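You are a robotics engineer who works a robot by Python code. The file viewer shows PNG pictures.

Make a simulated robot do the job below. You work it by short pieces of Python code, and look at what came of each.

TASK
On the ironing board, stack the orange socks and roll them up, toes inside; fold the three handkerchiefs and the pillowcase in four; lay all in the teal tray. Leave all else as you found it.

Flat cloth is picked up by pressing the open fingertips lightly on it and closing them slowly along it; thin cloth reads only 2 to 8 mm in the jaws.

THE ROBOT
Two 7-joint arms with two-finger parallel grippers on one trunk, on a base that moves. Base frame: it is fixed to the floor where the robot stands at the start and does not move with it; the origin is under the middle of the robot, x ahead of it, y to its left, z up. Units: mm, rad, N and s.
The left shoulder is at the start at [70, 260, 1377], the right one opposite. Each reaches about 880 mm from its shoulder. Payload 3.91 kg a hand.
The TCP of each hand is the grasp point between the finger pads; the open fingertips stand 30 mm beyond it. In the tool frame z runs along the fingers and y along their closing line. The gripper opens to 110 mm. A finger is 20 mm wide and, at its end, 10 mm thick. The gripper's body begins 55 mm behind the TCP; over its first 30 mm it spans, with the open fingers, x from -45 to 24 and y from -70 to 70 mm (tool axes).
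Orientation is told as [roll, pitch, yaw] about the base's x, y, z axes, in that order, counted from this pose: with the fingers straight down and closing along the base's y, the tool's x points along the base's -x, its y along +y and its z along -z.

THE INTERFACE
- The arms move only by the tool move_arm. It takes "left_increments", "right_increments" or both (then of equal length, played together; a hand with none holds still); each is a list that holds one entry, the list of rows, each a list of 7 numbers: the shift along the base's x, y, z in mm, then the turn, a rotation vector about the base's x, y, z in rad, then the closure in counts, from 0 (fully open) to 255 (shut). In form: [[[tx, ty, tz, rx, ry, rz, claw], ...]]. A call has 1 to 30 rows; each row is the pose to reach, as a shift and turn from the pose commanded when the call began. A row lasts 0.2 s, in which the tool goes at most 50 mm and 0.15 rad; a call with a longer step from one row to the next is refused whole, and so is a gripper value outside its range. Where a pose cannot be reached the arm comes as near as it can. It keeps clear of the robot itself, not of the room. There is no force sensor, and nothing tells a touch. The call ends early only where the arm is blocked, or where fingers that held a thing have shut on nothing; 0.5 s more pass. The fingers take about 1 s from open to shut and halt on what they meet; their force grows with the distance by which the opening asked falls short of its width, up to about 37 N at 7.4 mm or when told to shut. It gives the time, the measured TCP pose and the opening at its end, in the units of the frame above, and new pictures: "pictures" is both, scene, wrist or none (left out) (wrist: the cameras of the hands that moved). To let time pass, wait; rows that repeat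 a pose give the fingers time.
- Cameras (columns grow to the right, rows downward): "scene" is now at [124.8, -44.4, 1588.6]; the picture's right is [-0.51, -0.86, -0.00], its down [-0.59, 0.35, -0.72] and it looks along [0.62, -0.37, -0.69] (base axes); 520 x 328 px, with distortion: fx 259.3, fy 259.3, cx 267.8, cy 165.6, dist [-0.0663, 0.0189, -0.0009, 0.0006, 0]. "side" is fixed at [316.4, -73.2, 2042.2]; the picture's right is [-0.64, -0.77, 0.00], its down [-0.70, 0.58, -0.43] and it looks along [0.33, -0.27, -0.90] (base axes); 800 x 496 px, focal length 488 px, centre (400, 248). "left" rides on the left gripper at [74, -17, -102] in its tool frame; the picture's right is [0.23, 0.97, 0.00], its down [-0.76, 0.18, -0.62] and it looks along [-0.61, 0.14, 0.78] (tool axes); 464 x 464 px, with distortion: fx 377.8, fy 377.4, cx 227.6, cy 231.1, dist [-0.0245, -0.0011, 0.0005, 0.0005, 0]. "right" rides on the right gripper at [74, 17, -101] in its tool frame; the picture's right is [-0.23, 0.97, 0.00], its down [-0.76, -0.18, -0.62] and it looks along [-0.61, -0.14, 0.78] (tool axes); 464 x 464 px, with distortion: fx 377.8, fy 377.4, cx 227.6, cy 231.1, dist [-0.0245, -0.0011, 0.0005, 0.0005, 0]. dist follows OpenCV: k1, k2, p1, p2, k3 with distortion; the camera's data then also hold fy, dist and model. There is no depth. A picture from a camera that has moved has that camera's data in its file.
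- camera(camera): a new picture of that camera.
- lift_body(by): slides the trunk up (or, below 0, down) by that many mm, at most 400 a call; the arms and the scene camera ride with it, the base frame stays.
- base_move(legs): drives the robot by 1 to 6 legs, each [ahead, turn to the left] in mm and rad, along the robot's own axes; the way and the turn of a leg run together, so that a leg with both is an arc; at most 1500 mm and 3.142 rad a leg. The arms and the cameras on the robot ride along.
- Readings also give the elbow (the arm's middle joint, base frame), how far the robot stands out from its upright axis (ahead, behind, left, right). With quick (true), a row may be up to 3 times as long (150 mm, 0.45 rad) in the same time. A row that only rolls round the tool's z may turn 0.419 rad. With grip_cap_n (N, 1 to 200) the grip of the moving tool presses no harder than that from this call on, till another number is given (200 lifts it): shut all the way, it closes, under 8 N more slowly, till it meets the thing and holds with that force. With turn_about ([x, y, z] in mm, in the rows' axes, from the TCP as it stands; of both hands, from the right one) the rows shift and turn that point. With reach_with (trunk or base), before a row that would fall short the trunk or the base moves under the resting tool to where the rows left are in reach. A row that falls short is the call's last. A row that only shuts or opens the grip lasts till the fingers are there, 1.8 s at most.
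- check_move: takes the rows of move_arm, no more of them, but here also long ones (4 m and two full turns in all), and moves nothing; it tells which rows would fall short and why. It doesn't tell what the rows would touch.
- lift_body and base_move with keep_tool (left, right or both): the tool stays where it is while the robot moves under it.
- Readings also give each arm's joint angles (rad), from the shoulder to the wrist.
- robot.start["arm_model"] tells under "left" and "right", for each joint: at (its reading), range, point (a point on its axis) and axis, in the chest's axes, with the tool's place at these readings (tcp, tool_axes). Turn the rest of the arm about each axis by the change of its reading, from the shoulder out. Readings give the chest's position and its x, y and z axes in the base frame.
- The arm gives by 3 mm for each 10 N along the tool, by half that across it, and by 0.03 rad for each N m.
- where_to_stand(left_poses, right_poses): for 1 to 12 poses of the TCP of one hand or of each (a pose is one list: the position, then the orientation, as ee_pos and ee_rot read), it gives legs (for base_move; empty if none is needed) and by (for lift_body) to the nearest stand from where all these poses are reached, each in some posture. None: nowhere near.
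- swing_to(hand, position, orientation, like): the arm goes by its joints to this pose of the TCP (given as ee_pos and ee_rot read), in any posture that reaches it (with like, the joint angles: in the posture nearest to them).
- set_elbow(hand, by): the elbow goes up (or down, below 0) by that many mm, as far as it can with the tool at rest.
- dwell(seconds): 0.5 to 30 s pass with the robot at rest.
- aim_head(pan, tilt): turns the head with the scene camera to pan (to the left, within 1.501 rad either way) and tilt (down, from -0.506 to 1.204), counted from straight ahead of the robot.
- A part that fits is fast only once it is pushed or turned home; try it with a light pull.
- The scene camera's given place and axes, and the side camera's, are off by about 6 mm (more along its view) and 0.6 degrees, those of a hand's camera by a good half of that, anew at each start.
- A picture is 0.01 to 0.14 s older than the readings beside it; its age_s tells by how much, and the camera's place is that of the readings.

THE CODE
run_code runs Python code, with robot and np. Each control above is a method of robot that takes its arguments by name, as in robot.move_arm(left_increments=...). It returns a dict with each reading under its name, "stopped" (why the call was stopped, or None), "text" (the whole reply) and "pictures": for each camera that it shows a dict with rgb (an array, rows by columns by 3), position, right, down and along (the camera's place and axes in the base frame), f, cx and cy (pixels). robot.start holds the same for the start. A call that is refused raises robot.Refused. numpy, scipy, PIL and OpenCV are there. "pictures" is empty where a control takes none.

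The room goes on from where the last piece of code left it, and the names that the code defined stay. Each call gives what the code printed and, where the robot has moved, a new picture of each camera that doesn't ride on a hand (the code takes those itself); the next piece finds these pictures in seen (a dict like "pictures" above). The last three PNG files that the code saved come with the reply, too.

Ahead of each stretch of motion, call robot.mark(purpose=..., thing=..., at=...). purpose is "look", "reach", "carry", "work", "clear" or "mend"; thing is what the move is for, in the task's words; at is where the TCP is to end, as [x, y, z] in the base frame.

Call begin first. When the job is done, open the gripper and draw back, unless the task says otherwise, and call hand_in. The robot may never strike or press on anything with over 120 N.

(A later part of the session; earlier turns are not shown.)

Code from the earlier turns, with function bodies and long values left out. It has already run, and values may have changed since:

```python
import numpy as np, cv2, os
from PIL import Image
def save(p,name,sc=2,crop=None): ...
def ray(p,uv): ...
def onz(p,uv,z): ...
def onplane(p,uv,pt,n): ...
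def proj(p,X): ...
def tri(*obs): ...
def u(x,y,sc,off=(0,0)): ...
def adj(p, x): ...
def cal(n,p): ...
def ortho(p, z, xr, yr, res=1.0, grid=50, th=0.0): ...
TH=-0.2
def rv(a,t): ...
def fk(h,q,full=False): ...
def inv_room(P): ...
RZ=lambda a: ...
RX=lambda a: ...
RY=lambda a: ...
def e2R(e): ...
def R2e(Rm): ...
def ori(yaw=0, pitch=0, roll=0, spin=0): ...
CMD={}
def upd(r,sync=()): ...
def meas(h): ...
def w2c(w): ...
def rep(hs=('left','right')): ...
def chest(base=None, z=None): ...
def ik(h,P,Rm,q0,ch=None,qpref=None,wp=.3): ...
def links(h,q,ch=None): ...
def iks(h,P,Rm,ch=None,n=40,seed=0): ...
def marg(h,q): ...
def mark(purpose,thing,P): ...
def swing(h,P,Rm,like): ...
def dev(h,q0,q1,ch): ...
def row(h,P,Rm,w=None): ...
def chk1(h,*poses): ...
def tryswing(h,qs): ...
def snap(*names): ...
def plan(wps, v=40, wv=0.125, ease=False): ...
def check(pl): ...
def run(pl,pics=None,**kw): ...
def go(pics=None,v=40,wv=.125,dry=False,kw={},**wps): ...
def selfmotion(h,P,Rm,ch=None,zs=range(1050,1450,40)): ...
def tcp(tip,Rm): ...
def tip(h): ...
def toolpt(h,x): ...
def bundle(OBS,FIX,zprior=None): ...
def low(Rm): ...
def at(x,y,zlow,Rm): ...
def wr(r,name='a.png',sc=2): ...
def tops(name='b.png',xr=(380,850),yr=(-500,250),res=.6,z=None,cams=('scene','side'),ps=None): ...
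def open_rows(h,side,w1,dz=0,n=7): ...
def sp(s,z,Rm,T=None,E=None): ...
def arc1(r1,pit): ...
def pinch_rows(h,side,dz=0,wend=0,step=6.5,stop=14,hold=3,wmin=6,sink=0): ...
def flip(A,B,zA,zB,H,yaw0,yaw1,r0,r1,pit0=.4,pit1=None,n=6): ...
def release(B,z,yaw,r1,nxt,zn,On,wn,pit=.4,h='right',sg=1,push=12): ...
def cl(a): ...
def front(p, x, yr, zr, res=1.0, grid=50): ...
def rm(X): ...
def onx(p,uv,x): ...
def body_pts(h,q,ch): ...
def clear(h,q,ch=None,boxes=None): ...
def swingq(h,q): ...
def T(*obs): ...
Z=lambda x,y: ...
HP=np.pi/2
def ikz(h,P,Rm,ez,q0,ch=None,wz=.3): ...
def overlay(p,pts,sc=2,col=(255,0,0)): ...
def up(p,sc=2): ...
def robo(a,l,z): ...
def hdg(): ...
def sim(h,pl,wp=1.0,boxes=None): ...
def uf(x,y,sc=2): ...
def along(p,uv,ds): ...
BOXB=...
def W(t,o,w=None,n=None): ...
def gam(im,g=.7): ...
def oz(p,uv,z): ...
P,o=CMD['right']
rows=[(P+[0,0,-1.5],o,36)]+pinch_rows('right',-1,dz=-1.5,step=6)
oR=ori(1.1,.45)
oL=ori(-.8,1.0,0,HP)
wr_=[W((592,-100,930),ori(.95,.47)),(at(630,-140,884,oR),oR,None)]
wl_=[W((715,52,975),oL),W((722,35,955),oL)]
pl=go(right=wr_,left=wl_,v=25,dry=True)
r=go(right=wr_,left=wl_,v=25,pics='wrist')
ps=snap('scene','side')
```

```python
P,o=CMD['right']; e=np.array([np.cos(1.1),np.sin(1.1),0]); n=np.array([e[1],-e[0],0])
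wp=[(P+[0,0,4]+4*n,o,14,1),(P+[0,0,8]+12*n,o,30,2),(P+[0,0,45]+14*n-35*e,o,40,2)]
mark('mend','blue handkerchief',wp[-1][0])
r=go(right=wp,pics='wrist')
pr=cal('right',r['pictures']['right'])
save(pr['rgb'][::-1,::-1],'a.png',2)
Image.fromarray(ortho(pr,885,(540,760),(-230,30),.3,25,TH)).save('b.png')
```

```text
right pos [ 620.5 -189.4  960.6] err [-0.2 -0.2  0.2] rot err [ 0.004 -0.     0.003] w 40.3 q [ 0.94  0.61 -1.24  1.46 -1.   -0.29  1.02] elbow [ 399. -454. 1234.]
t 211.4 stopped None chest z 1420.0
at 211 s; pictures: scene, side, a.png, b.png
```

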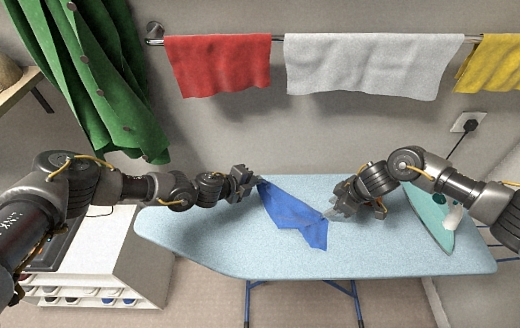

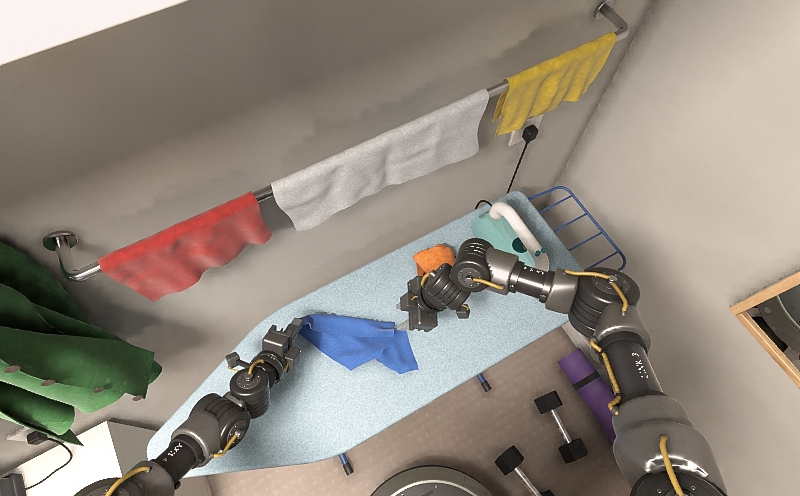

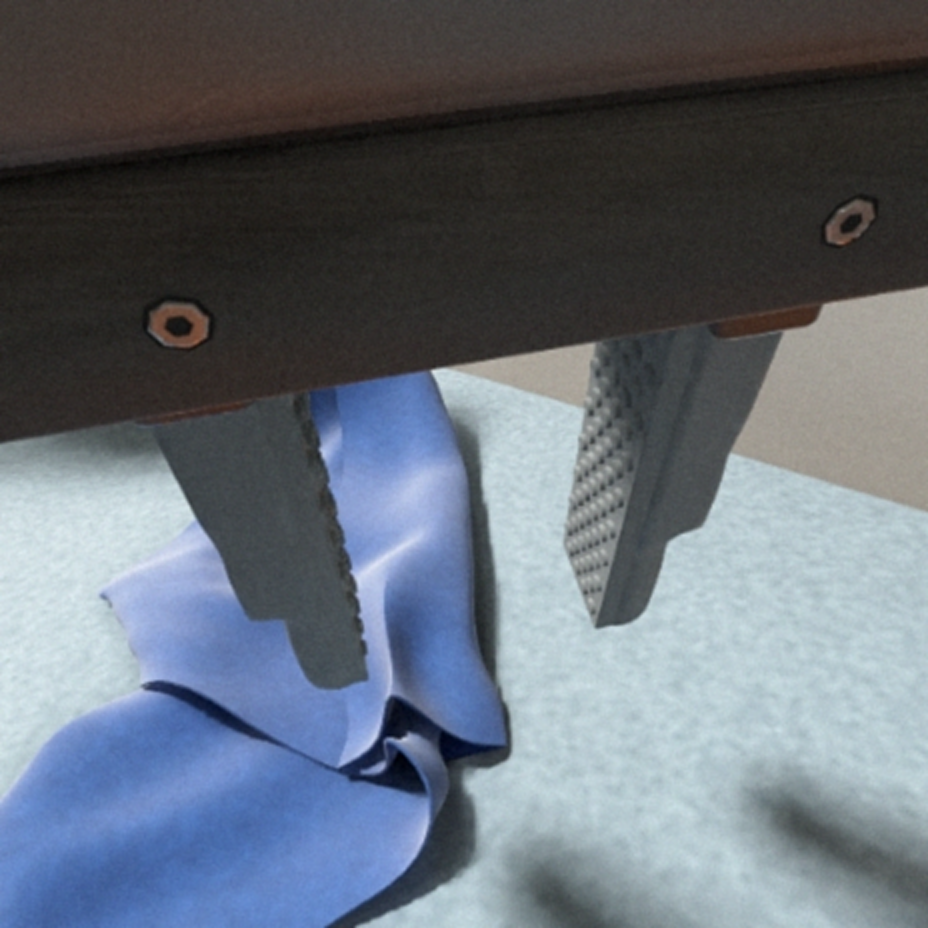

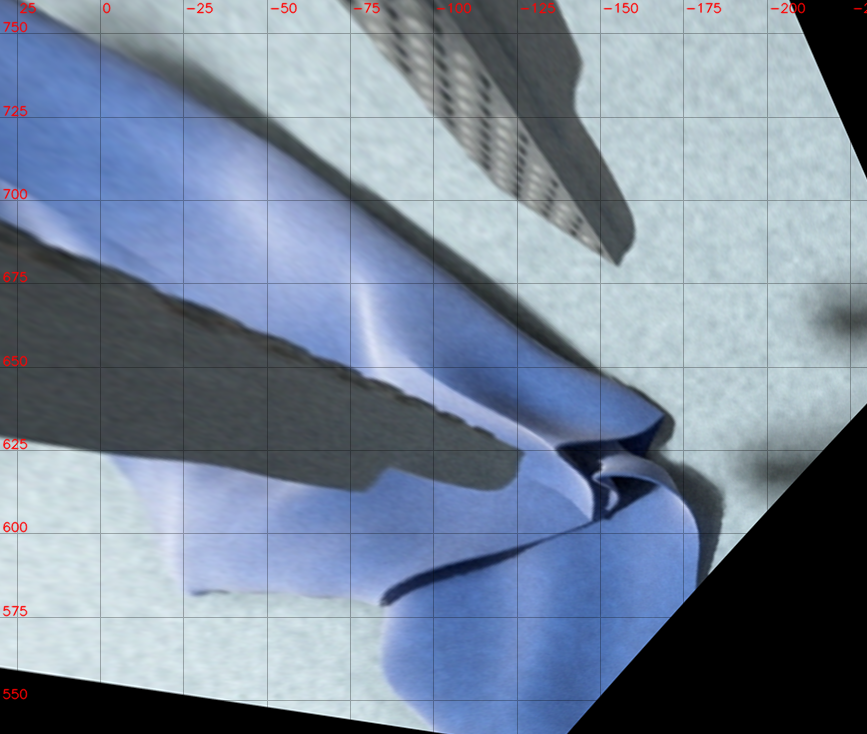

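```python
o=ori(1.35,.45)
c=np.array([556,-148.])
wp=[(at(*(c+[8,-4]),900,o),o,40),(at(*c,878.5,o),o,40,2)]
pl=go(right=wp,dry=True); sim('right',pl,boxes=BOXB)
mark('reach','blue handkerchief',wp[-1][0])
r=go(right=wp,pics='wrist',v=30)
save(r['pictures']['right']['rgb'][::-1,::-1],'a.png',1.5)
```

```text
4 rows: every row is in reach
right model end q [ 0.9   0.59 -1.42  1.51 -0.88 -0.25  0.85] err 0.0 clear {'board': -3, 'iron': 131, 'rail': 231, 'wall': 216, 'coat': 488} elbow [ 387. -449. 1218.]
right pos [ 553.1 -161.6  912.4] err [-0.  -0.9  2.5] rot err [ 0.001 -0.005 -0.002] w 40.3 q [ 0.85  0.6  -1.33  1.52 -0.93 -0.29  0.83] elbow [ 382. -451. 1208.]
t 212.8 stopped None chest z 1419.2
at 213 s; pictures: scene, side, a.png
```

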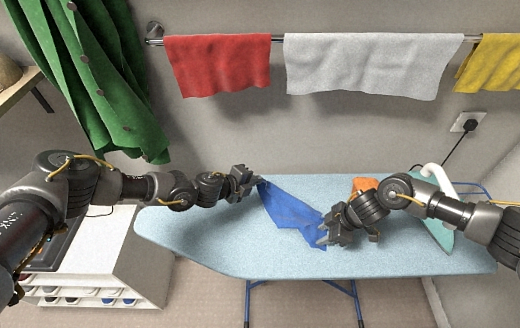

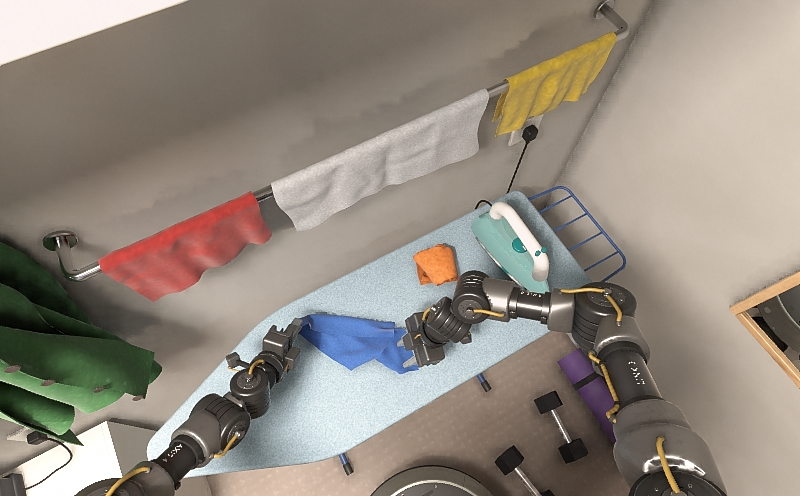

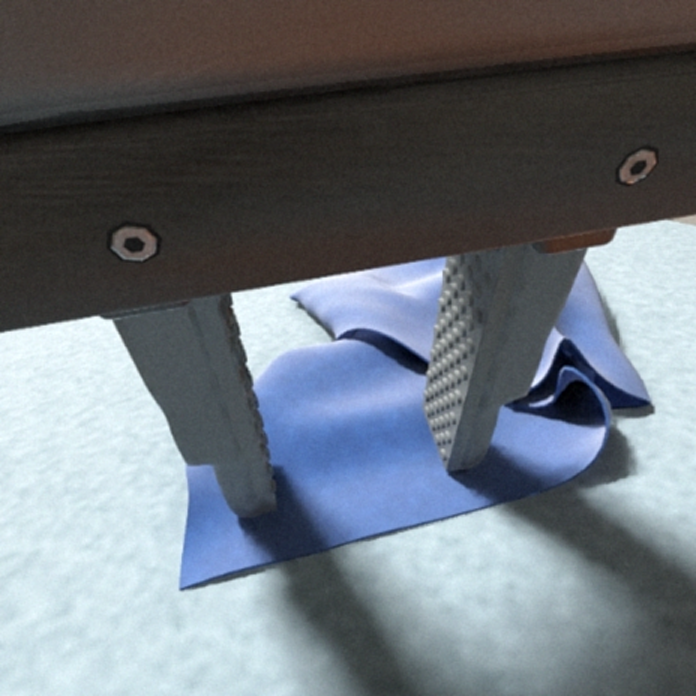

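```python
rows=pinch_rows('right',-1,dz=.7,step=6.5)
mark('reach','blue handkerchief',rows[-1][0])
r=run({'right':rows}); rep(('right',))
tR=tip('right'); tL=tip('left'); print(tR,tL,np.linalg.norm(tR-tL))
oR=ori(1.35,.6); oL=ori(-1.0,1.0,0,HP)
wr_=[W((565,-152,930),ori(1.35,.47)),W((520,-165,1110),oR)]
wl_=[W((700,50,985),ori(-.83,1.0,0,HP)),W((560,85,1110),oL)]
pl=go(right=wr_,left=wl_,v=30,dry=True); sim('right',pl,boxes=BOXB); sim('left',pl,boxes=BOXB)
```

```text
right pos [ 568.2 -164.5  912.4] err [-1.5 -0.   1.8] rot err [ 0.007 -0.002  0.004] w 1.9 q [ 0.87  0.58 -1.33  1.46 -0.94 -0.24  0.8 ] elbow [ 389. -445. 1211.]
t 214.5 stopped None chest z 1419.0
[ 571.0536 -151.5659  885.4786] [721.0137  35.904  955.0911] 249.95773986346455
9 rows: every row is in reach
right model end q [ 1.33  0.89 -1.48  2.12 -0.97 -0.07  1.36] err 0.0 clear {'board': 19, 'iron': 139, 'rail': 210, 'wall': 230, 'coat': 491} elbow [ 379. -538. 1360.]
left model end q [ 1.11  0.87 -1.57  2.17 -0.32 -0.45 -0.26] err 0.0 clear {'board': 56, 'iron': 489, 'rail': 252, 'wall': 135, 'coat': 69} elbow [ 372.  527. 1300.]
at 214 s; pictures: scene, side
```

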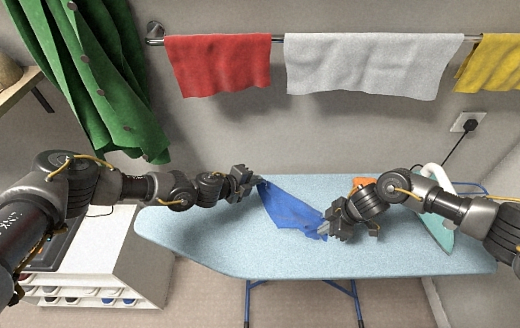

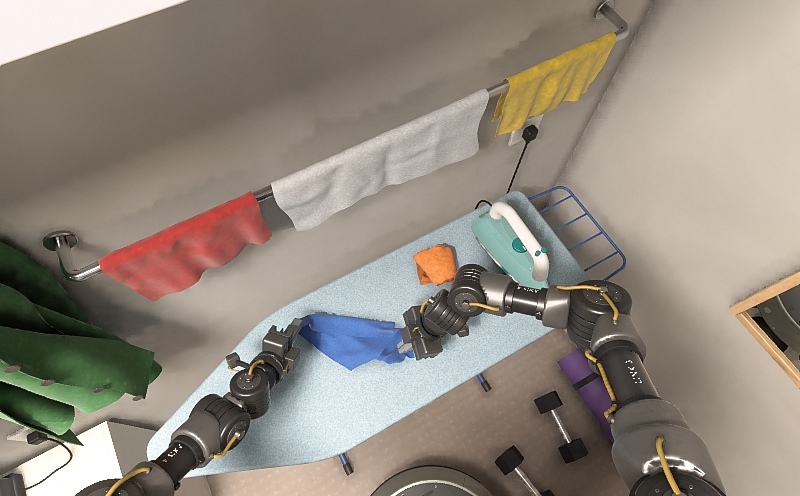

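```python
oR=ori(1.45,.6); oL=ori(-1.1,1.0,0,HP)
wr_=[W((565,-152,930),ori(1.35,.47)),W((500,-170,1110),oR)]
wl_=[W((700,50,985),ori(-.83,1.0,0,HP)),W((510,85,1110),oL)]
mark('work','blue handkerchief',wr_[-1][0])
r=go(right=wr_,left=wl_,v=30,pics='wrist')
ps=snap('scene','side','left','right')
save(ps['scene'],'a.png',5,(170,130,390,310)); save(ps['right']['rgb'][::-1,::-1],'b.png',1.5); save(np.rot90(ps['left']['rgb']),'c.png',1.5)
```

```text
right pos [ 498.3 -187.5 1134.6] err [ 0.3 -0.7 -0.2] rot err [ 0.001  0.004 -0.003] w 1.9 q [ 1.1   0.89 -1.13  2.16 -1.2  -0.04  1.27] elbow [ 367. -538. 1314.]
left pos [ 499.1  108.4 1125.5] err [ 0.6  0.9 -0.7] rot err [ 0.004 -0.001  0.005] w 1.9 q [ 1.44  0.85 -2.14  2.28  0.04 -0.44 -0.32] elbow [ 396.  527. 1369.]
t 217.1 stopped None chest z 1419.9
at 218 s; pictures: scene, side, a.png, b.png, c.png
```

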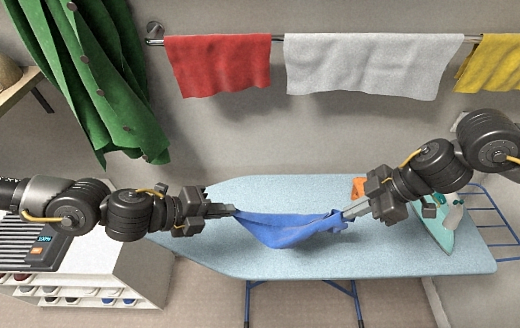

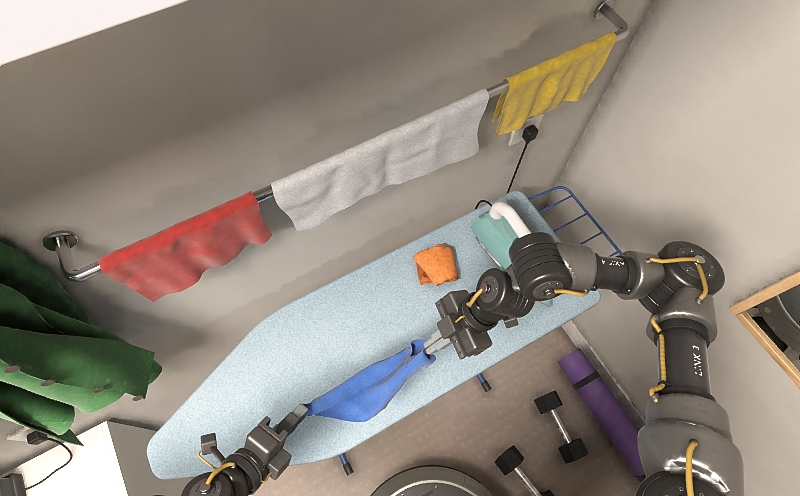

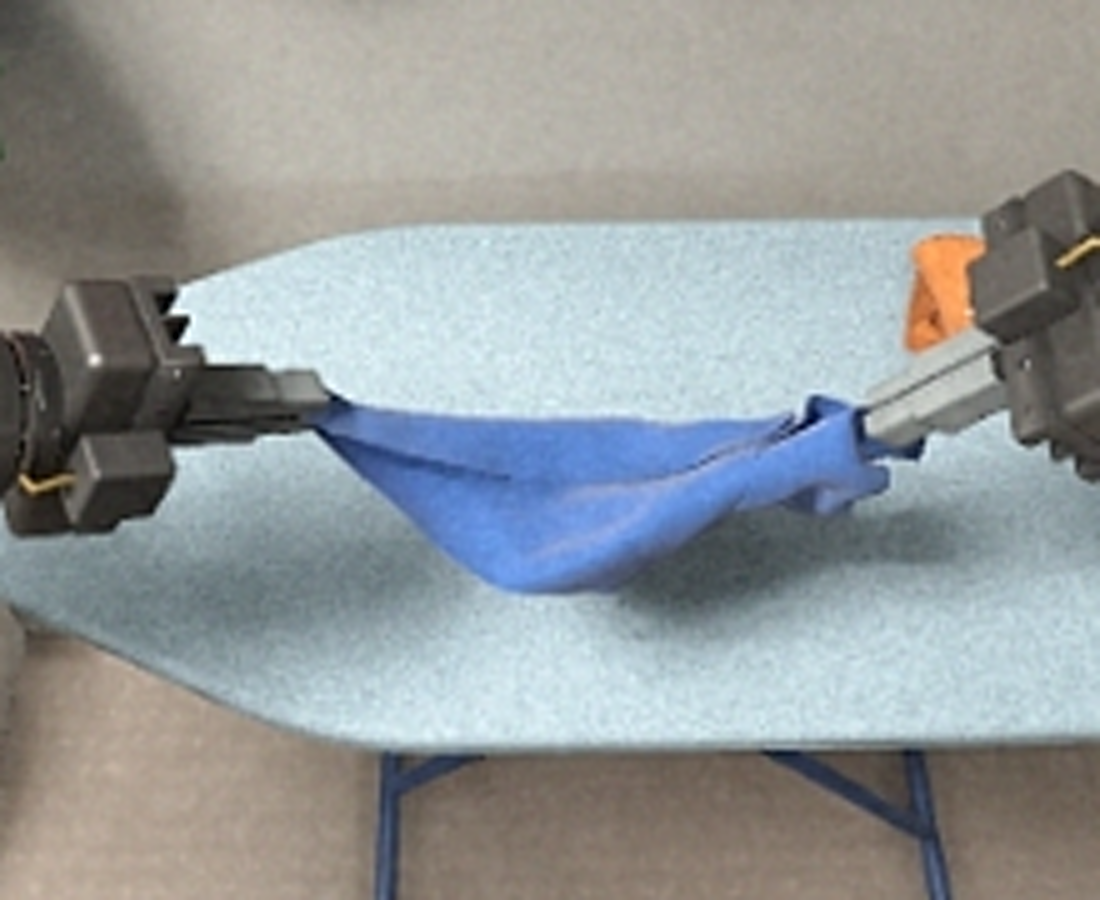

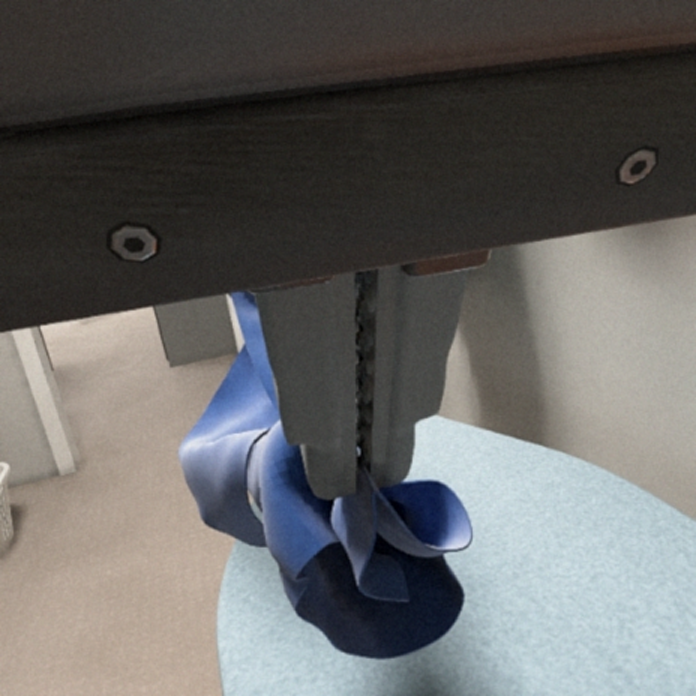

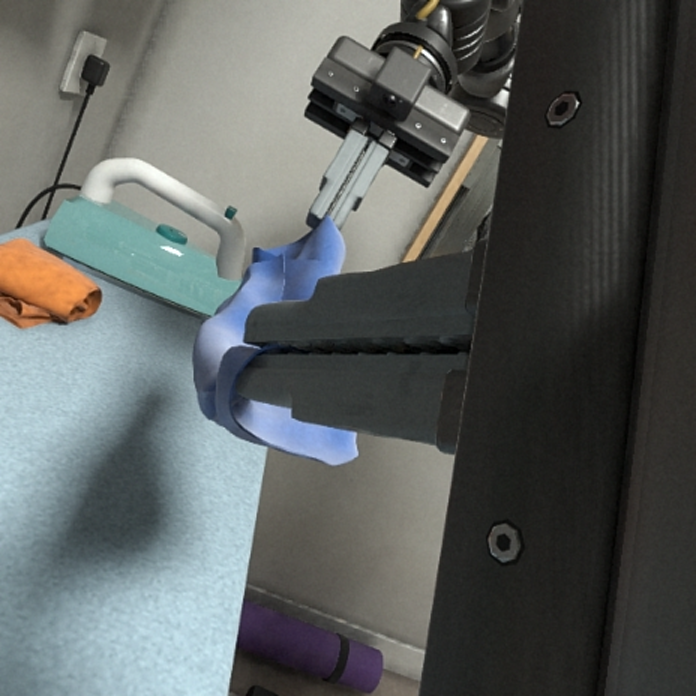

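```python
def avg(names,n=6):
    pp=[snap(*names) for i in range(n)]; out={}
    for k in names:
        q=dict(pp[-1][k]); q['rgb']=np.clip(np.mean([p[k]['rgb'].astype(float) for p in pp],0),0,255).astype(np.uint8); out[k]=q
    return out
ps=avg(('scene','side','left','right'),4)
save(gam(ps['side']['rgb'],.8),'a.png',8,(295,325,445,435)); save(np.rot90(ps['left']['rgb']),'b.png',6,(115,130,255,325)); save(gam(ps['right']['rgb'][::-1,::-1],.7),'c.png',4,(100,180,330,450))
```

```text
at 218 s; pictures: a.png, b.png, c.png
```

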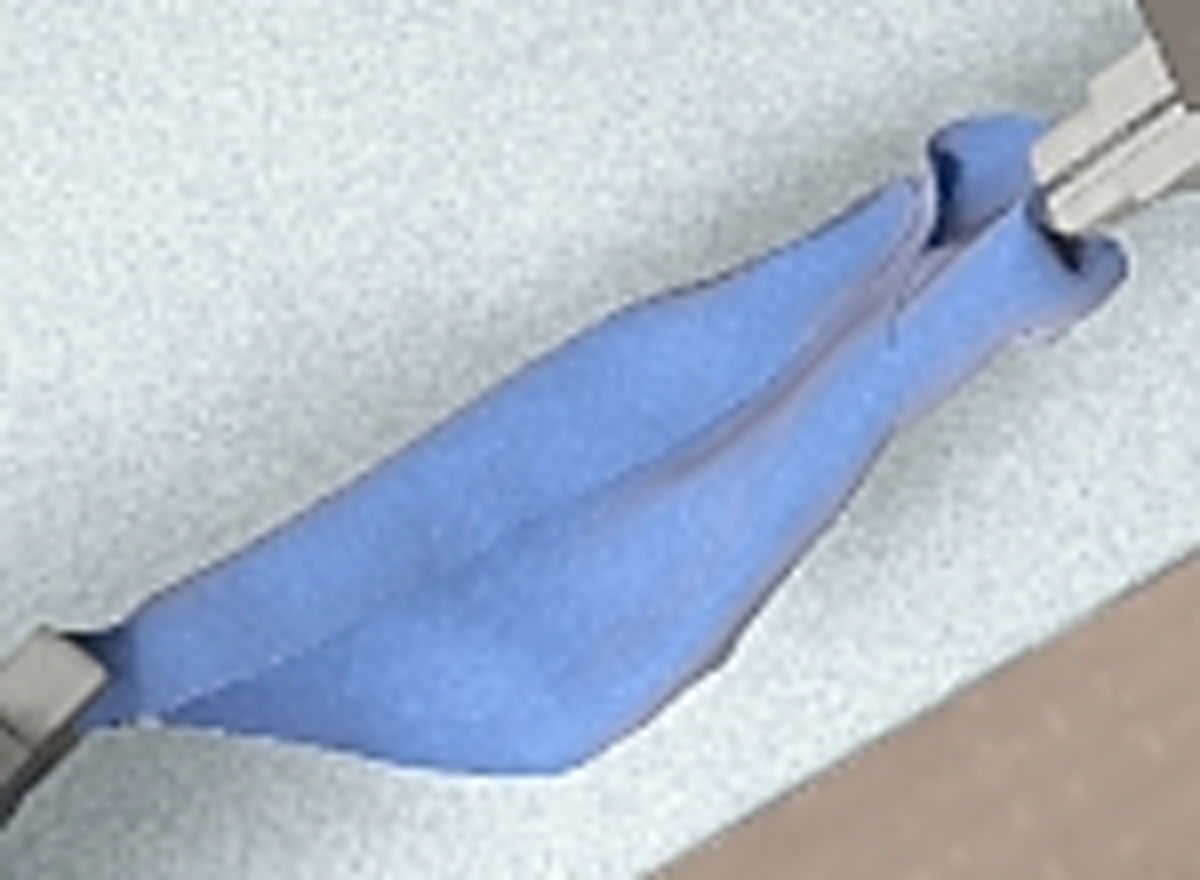

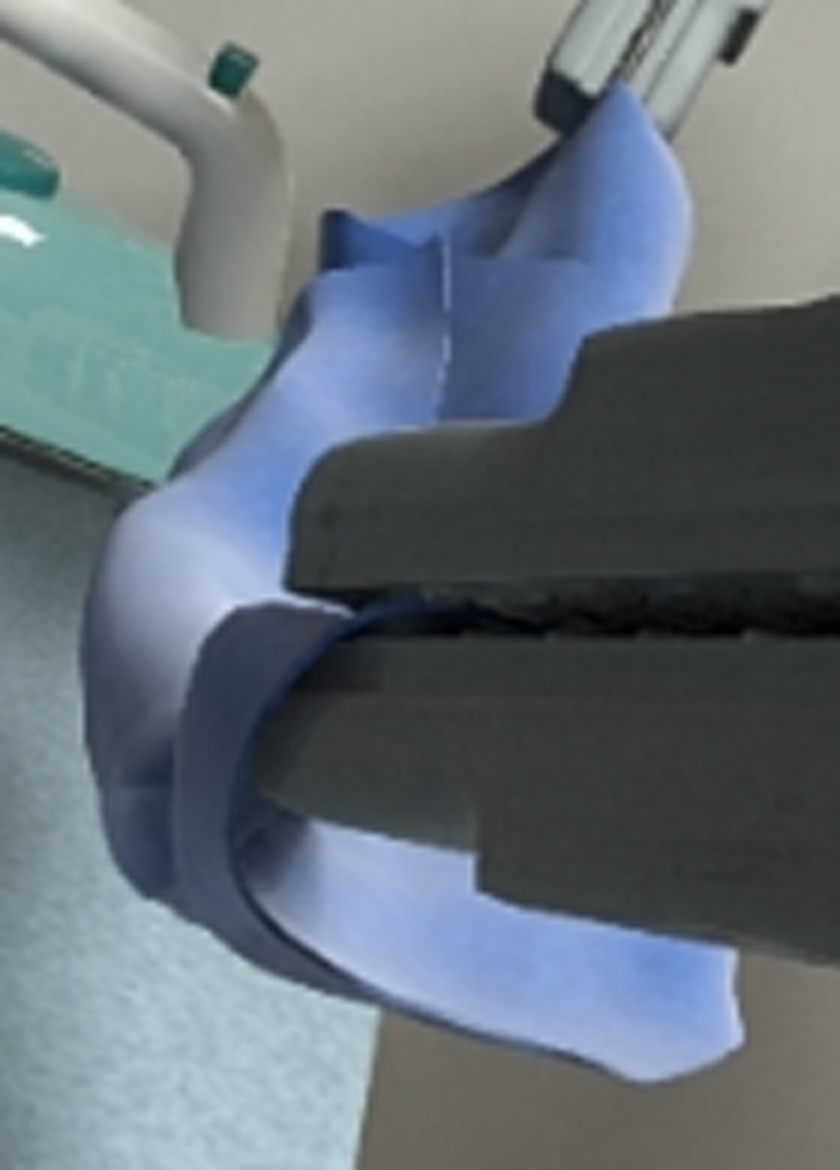

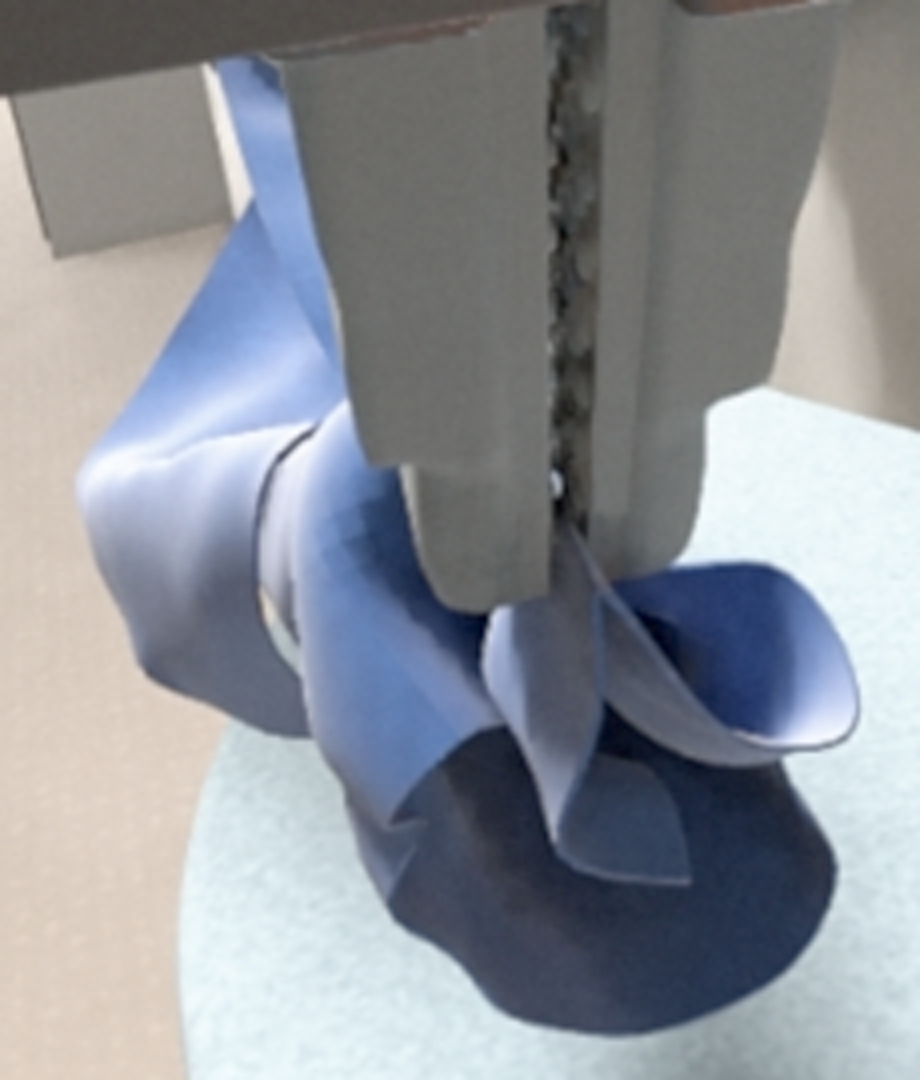

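```python
oL=ori(-1.3,1.25,0,-.3); oR=RY(.6)@ori(1.45,.9)
wl_=[W((510,70,1090),oL)]; wr_=[W((500,-170,1200),oR)]
print(np.linalg.norm(np.array([510,70,1090])-[500,-170,1200]))
pl=go(right=wr_,left=wl_,v=30,wv=.14,dry=True); sim('right',pl,boxes=BOXB); sim('left',pl,boxes=BOXB)
if check(pl)=='every row is in reach':
    mark('work','blue handkerchief',wr_[-1][0])
    r=go(right=wr_,left=wl_,v=30,wv=.14,pics='wrist')
    ps=snap('scene','side','left','right')
    save(ps['scene'],'a.png',5,(170,110,390,290)); save(ps['right']['rgb'][::-1,::-1],'b.png',1.5); save(ps['left']['rgb'][::-1,::-1],'c.png',1.5)
```

```text
264.1968962724581
13 rows: every row is in reach
right model end q [ 1.47  0.93 -1.54  1.87 -0.9   0.7   1.56] err 0.0 clear {'board': 228, 'iron': 195, 'rail': 159, 'wall': 250, 'coat': 508} elbow [ 373. -549. 1395.]
left model end q [ 0.81  0.91 -1.42  2.04 -0.18  0.02  1.21] err 0.0 clear {'board': 162, 'iron': 523, 'rail': 287, 'wall': 304, 'coat': 128} elbow [ 322.  538. 1247.]
right pos [ 508.  -194.  1217.8] err [-0.2 -0.6  0.8] rot err [-0.002 -0.002  0.002] w 1.9 q [ 1.16  0.88 -1.03  1.86 -1.26  0.61  1.48] elbow [ 376. -537. 1331.]
left pos [ 502.8   98.2 1099.2] err [ 0.4  0.7 -0.3] rot err [ 0.002  0.    -0.003] w 1.9 q [ 1.21  0.87 -2.03  2.05  0.2   0.03  1.3 ] elbow [ 376.  529. 1313.]
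t 220.9 stopped None chest z 1419.2
at 222 s; pictures: scene, side, a.png, b.png, c.png
```

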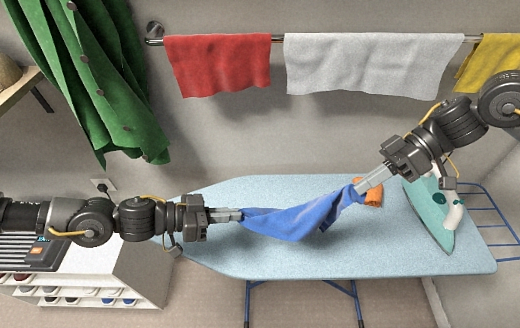

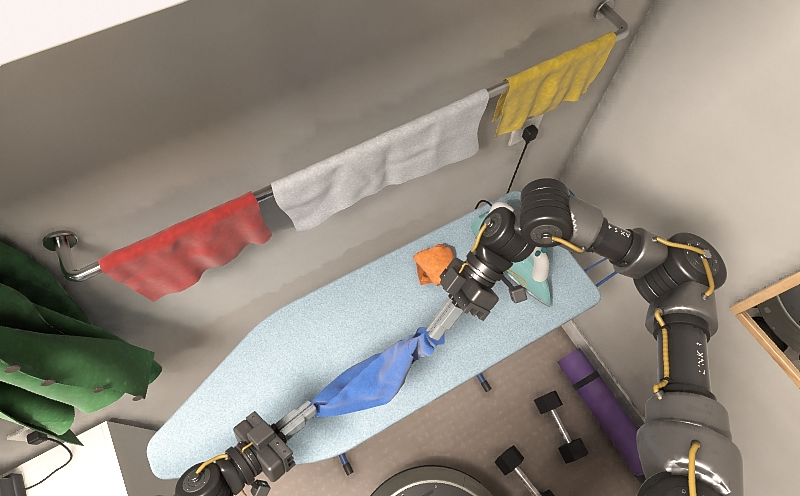

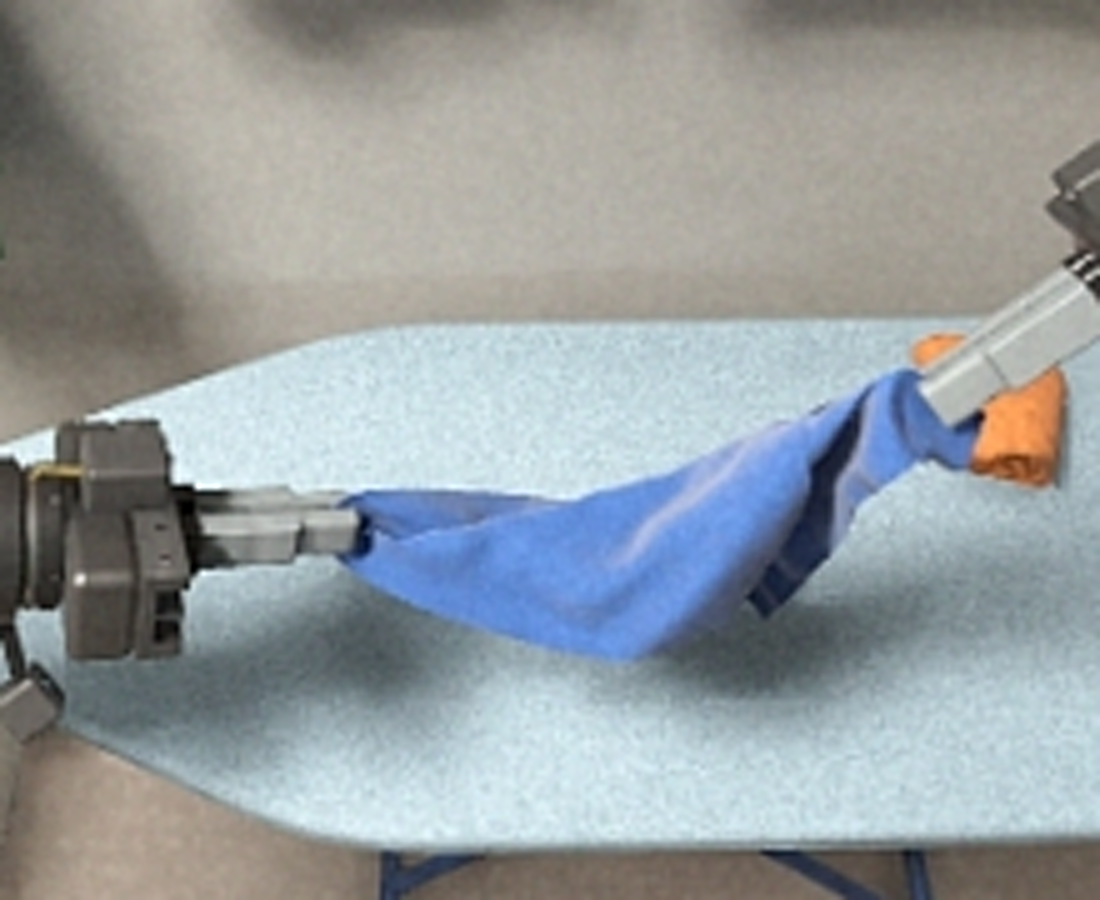

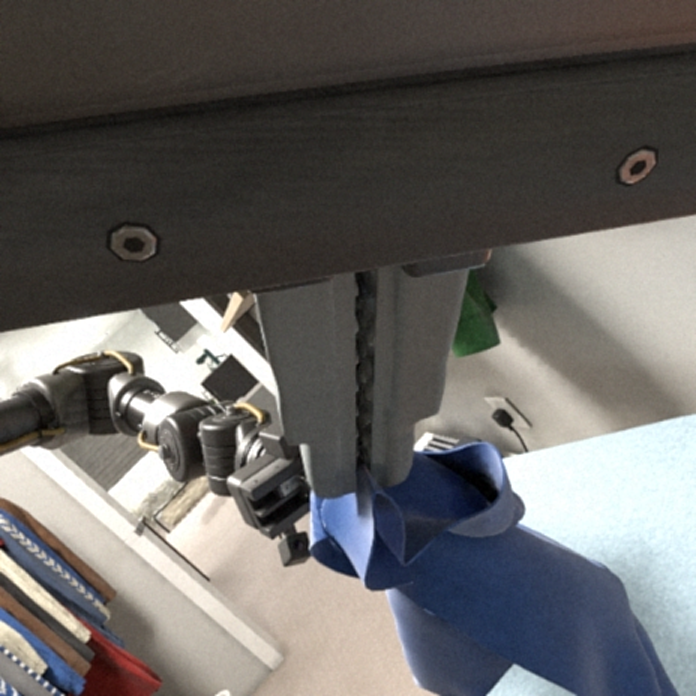

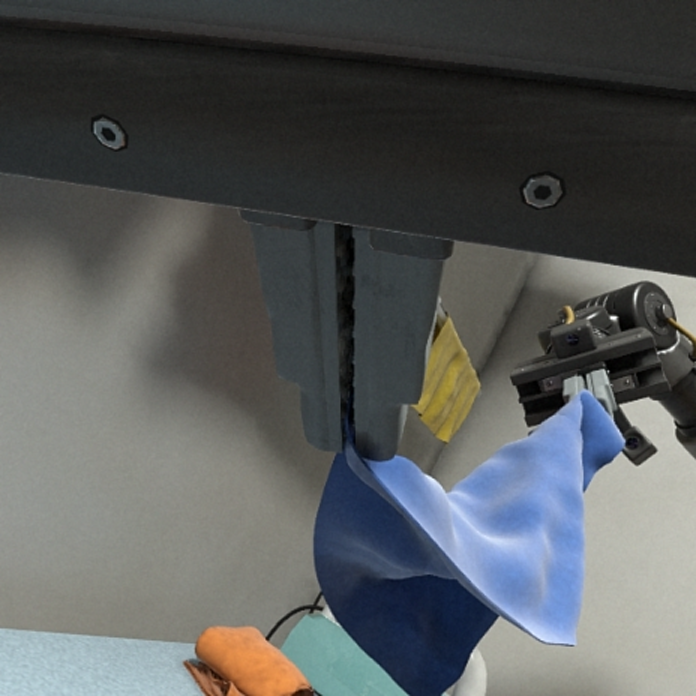

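```python
ps=avg(('scene','side','left','right'),4)
S,D_,L,R_=[cal(n,ps[n]) for n in ('scene','side','left','right')]
print('C tip',T((S,u(635,660,5,(170,110))),(L,uf(575,645,1.5))), tip('left'),tip('right'))
save(gam(ps['side']['rgb'],.8),'a.png',8,(300,320,455,430)); save(gam(ps['left']['rgb'][::-1,::-1],.6),'b.png',4,(190,240,464,464)); save(gam(ps['scene']['rgb'],.7),'c.png',8,(230,170,380,255))
```

```text
C tip (array([ 451.4,  -57.4, 1068.5]), [0.7, 0.7]) [ 510.3483   70.7116 1089.6923] [ 499.7387 -170.6784 1200.7454]
at 222 s; pictures: a.png, b.png, c.png
```

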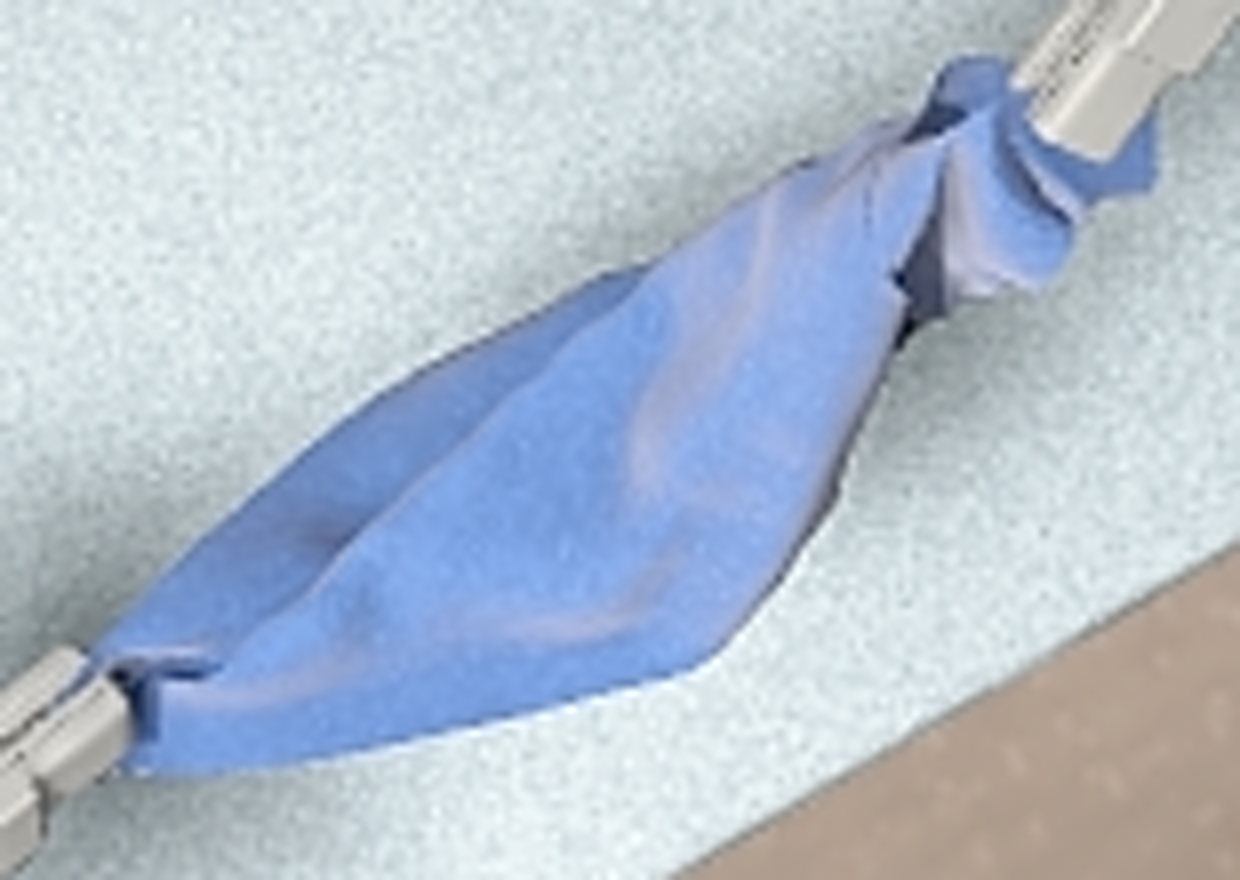

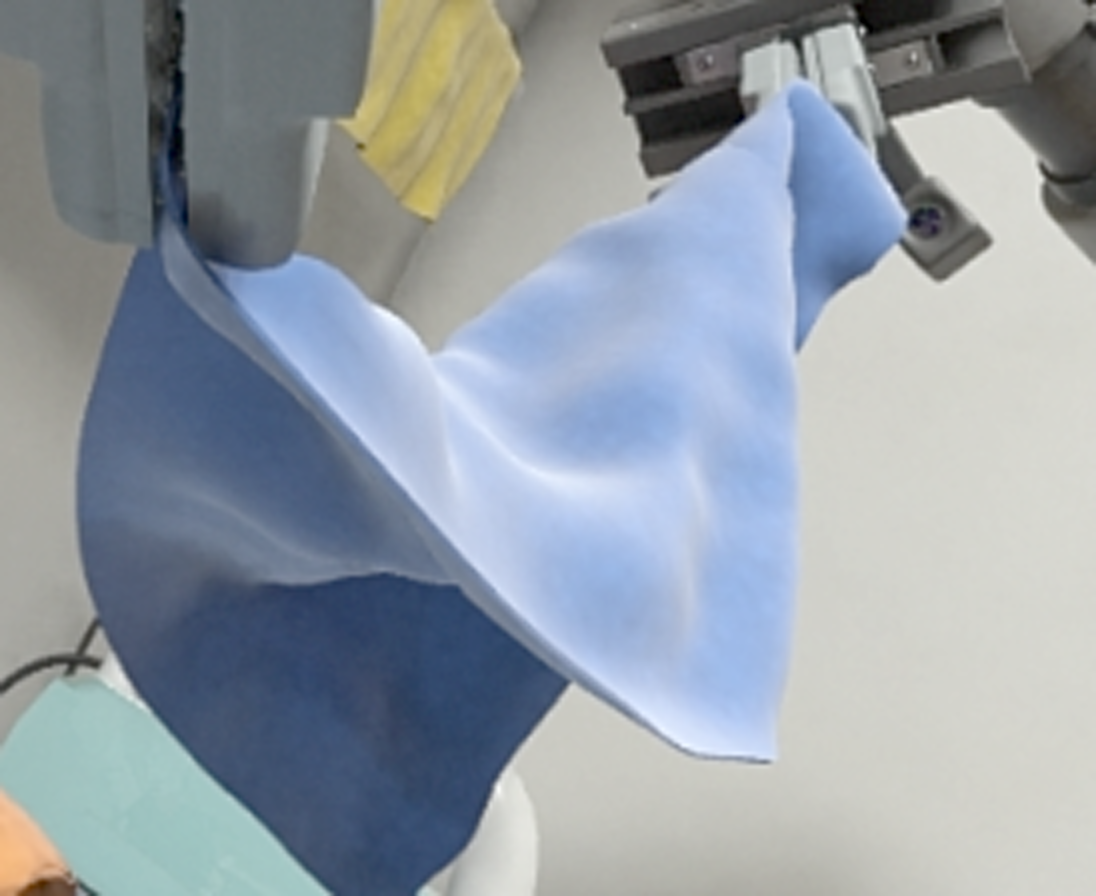

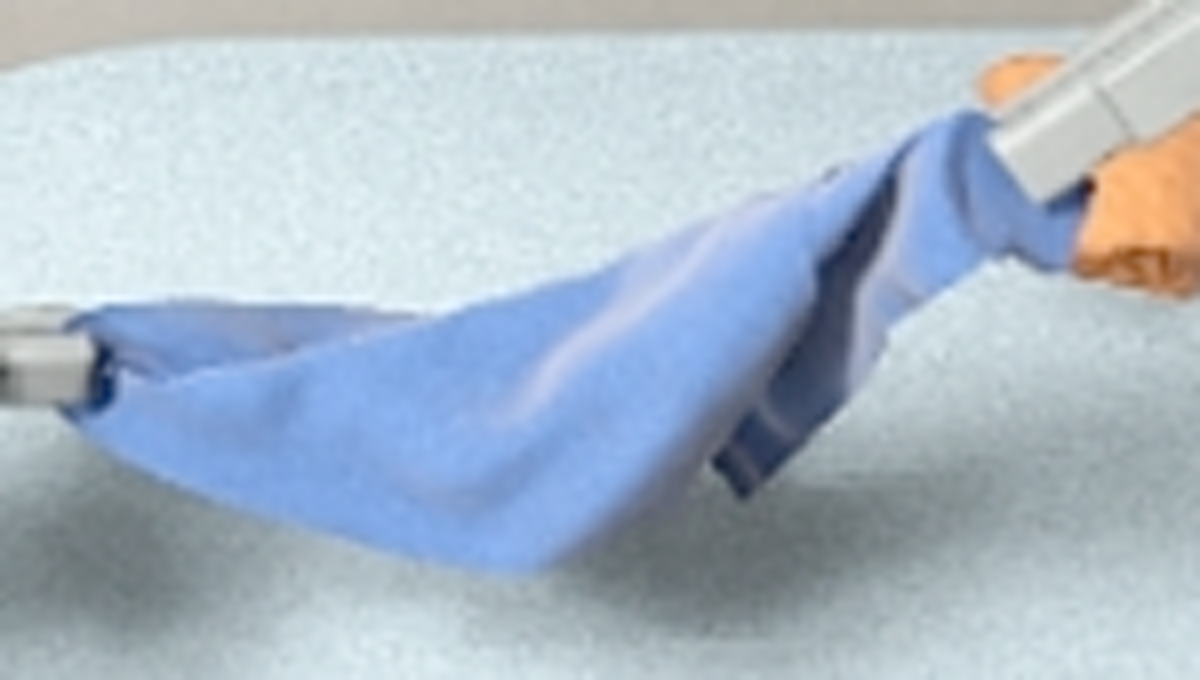

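```python
oL=ori(-1.45,1.0,0,-HP); oR=RY(.3)@ori(1.45,.8)
wl_=[W((560,85,1130),oL)]; wr_=[W((550,-185,1140),oR)]
pl=go(right=wr_,left=wl_,v=30,wv=.14,dry=True); sim('right',pl,boxes=BOXB); sim('left',pl,boxes=BOXB)
if check(pl)=='every row is in reach':
    mark('work','blue handkerchief',wr_[-1][0])
    r=go(right=wr_,left=wl_,v=30,wv=.14,pics='wrist')
    ps=snap('scene','side','left','right')
    save(ps['scene'],'a.png',5,(170,110,390,290)); save(ps['right']['rgb'][::-1,::-1],'b.png',1.5); save(gam(np.rot90(ps['left']['rgb'],-1),.7),'c.png',2)
```

```text
9 rows: every row is in reach
right model end q [ 1.44  0.88 -1.6   1.77 -0.9   0.5   1.24] err 0.0 clear {'board': 243, 'iron': 181, 'rail': 151, 'wall': 225, 'coat': 510} elbow [ 386. -536. 1385.]
left model end q [ 1.14  0.84 -1.38  1.93 -0.64  0.13  2.67] err 0.0 clear {'board': 177, 'iron': 525, 'rail': 204, 'wall': 265, 'coat': 59} elbow [ 385.  519. 1310.]
right pos [ 553.9 -206.3 1160.6] err [ 0.2  0.1 -0.1] rot err [-0.001 -0.002 -0.004] w 1.9 q [ 1.16  0.85 -1.12  1.75 -1.23  0.39  1.15] elbow [ 383. -527. 1325.]
left pos [ 556.9  110.6 1145.5] err [-0.   0.5 -0.7] rot err [0.002 0.002 0.   ] w 1.9 q [ 1.47  0.82 -1.92  1.95 -0.27  0.17  2.77] elbow [ 409.  515. 1383.]
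t 225.0 stopped None chest z 1420.5
at 226 s; pictures: scene, side, a.png, b.png, c.png
```

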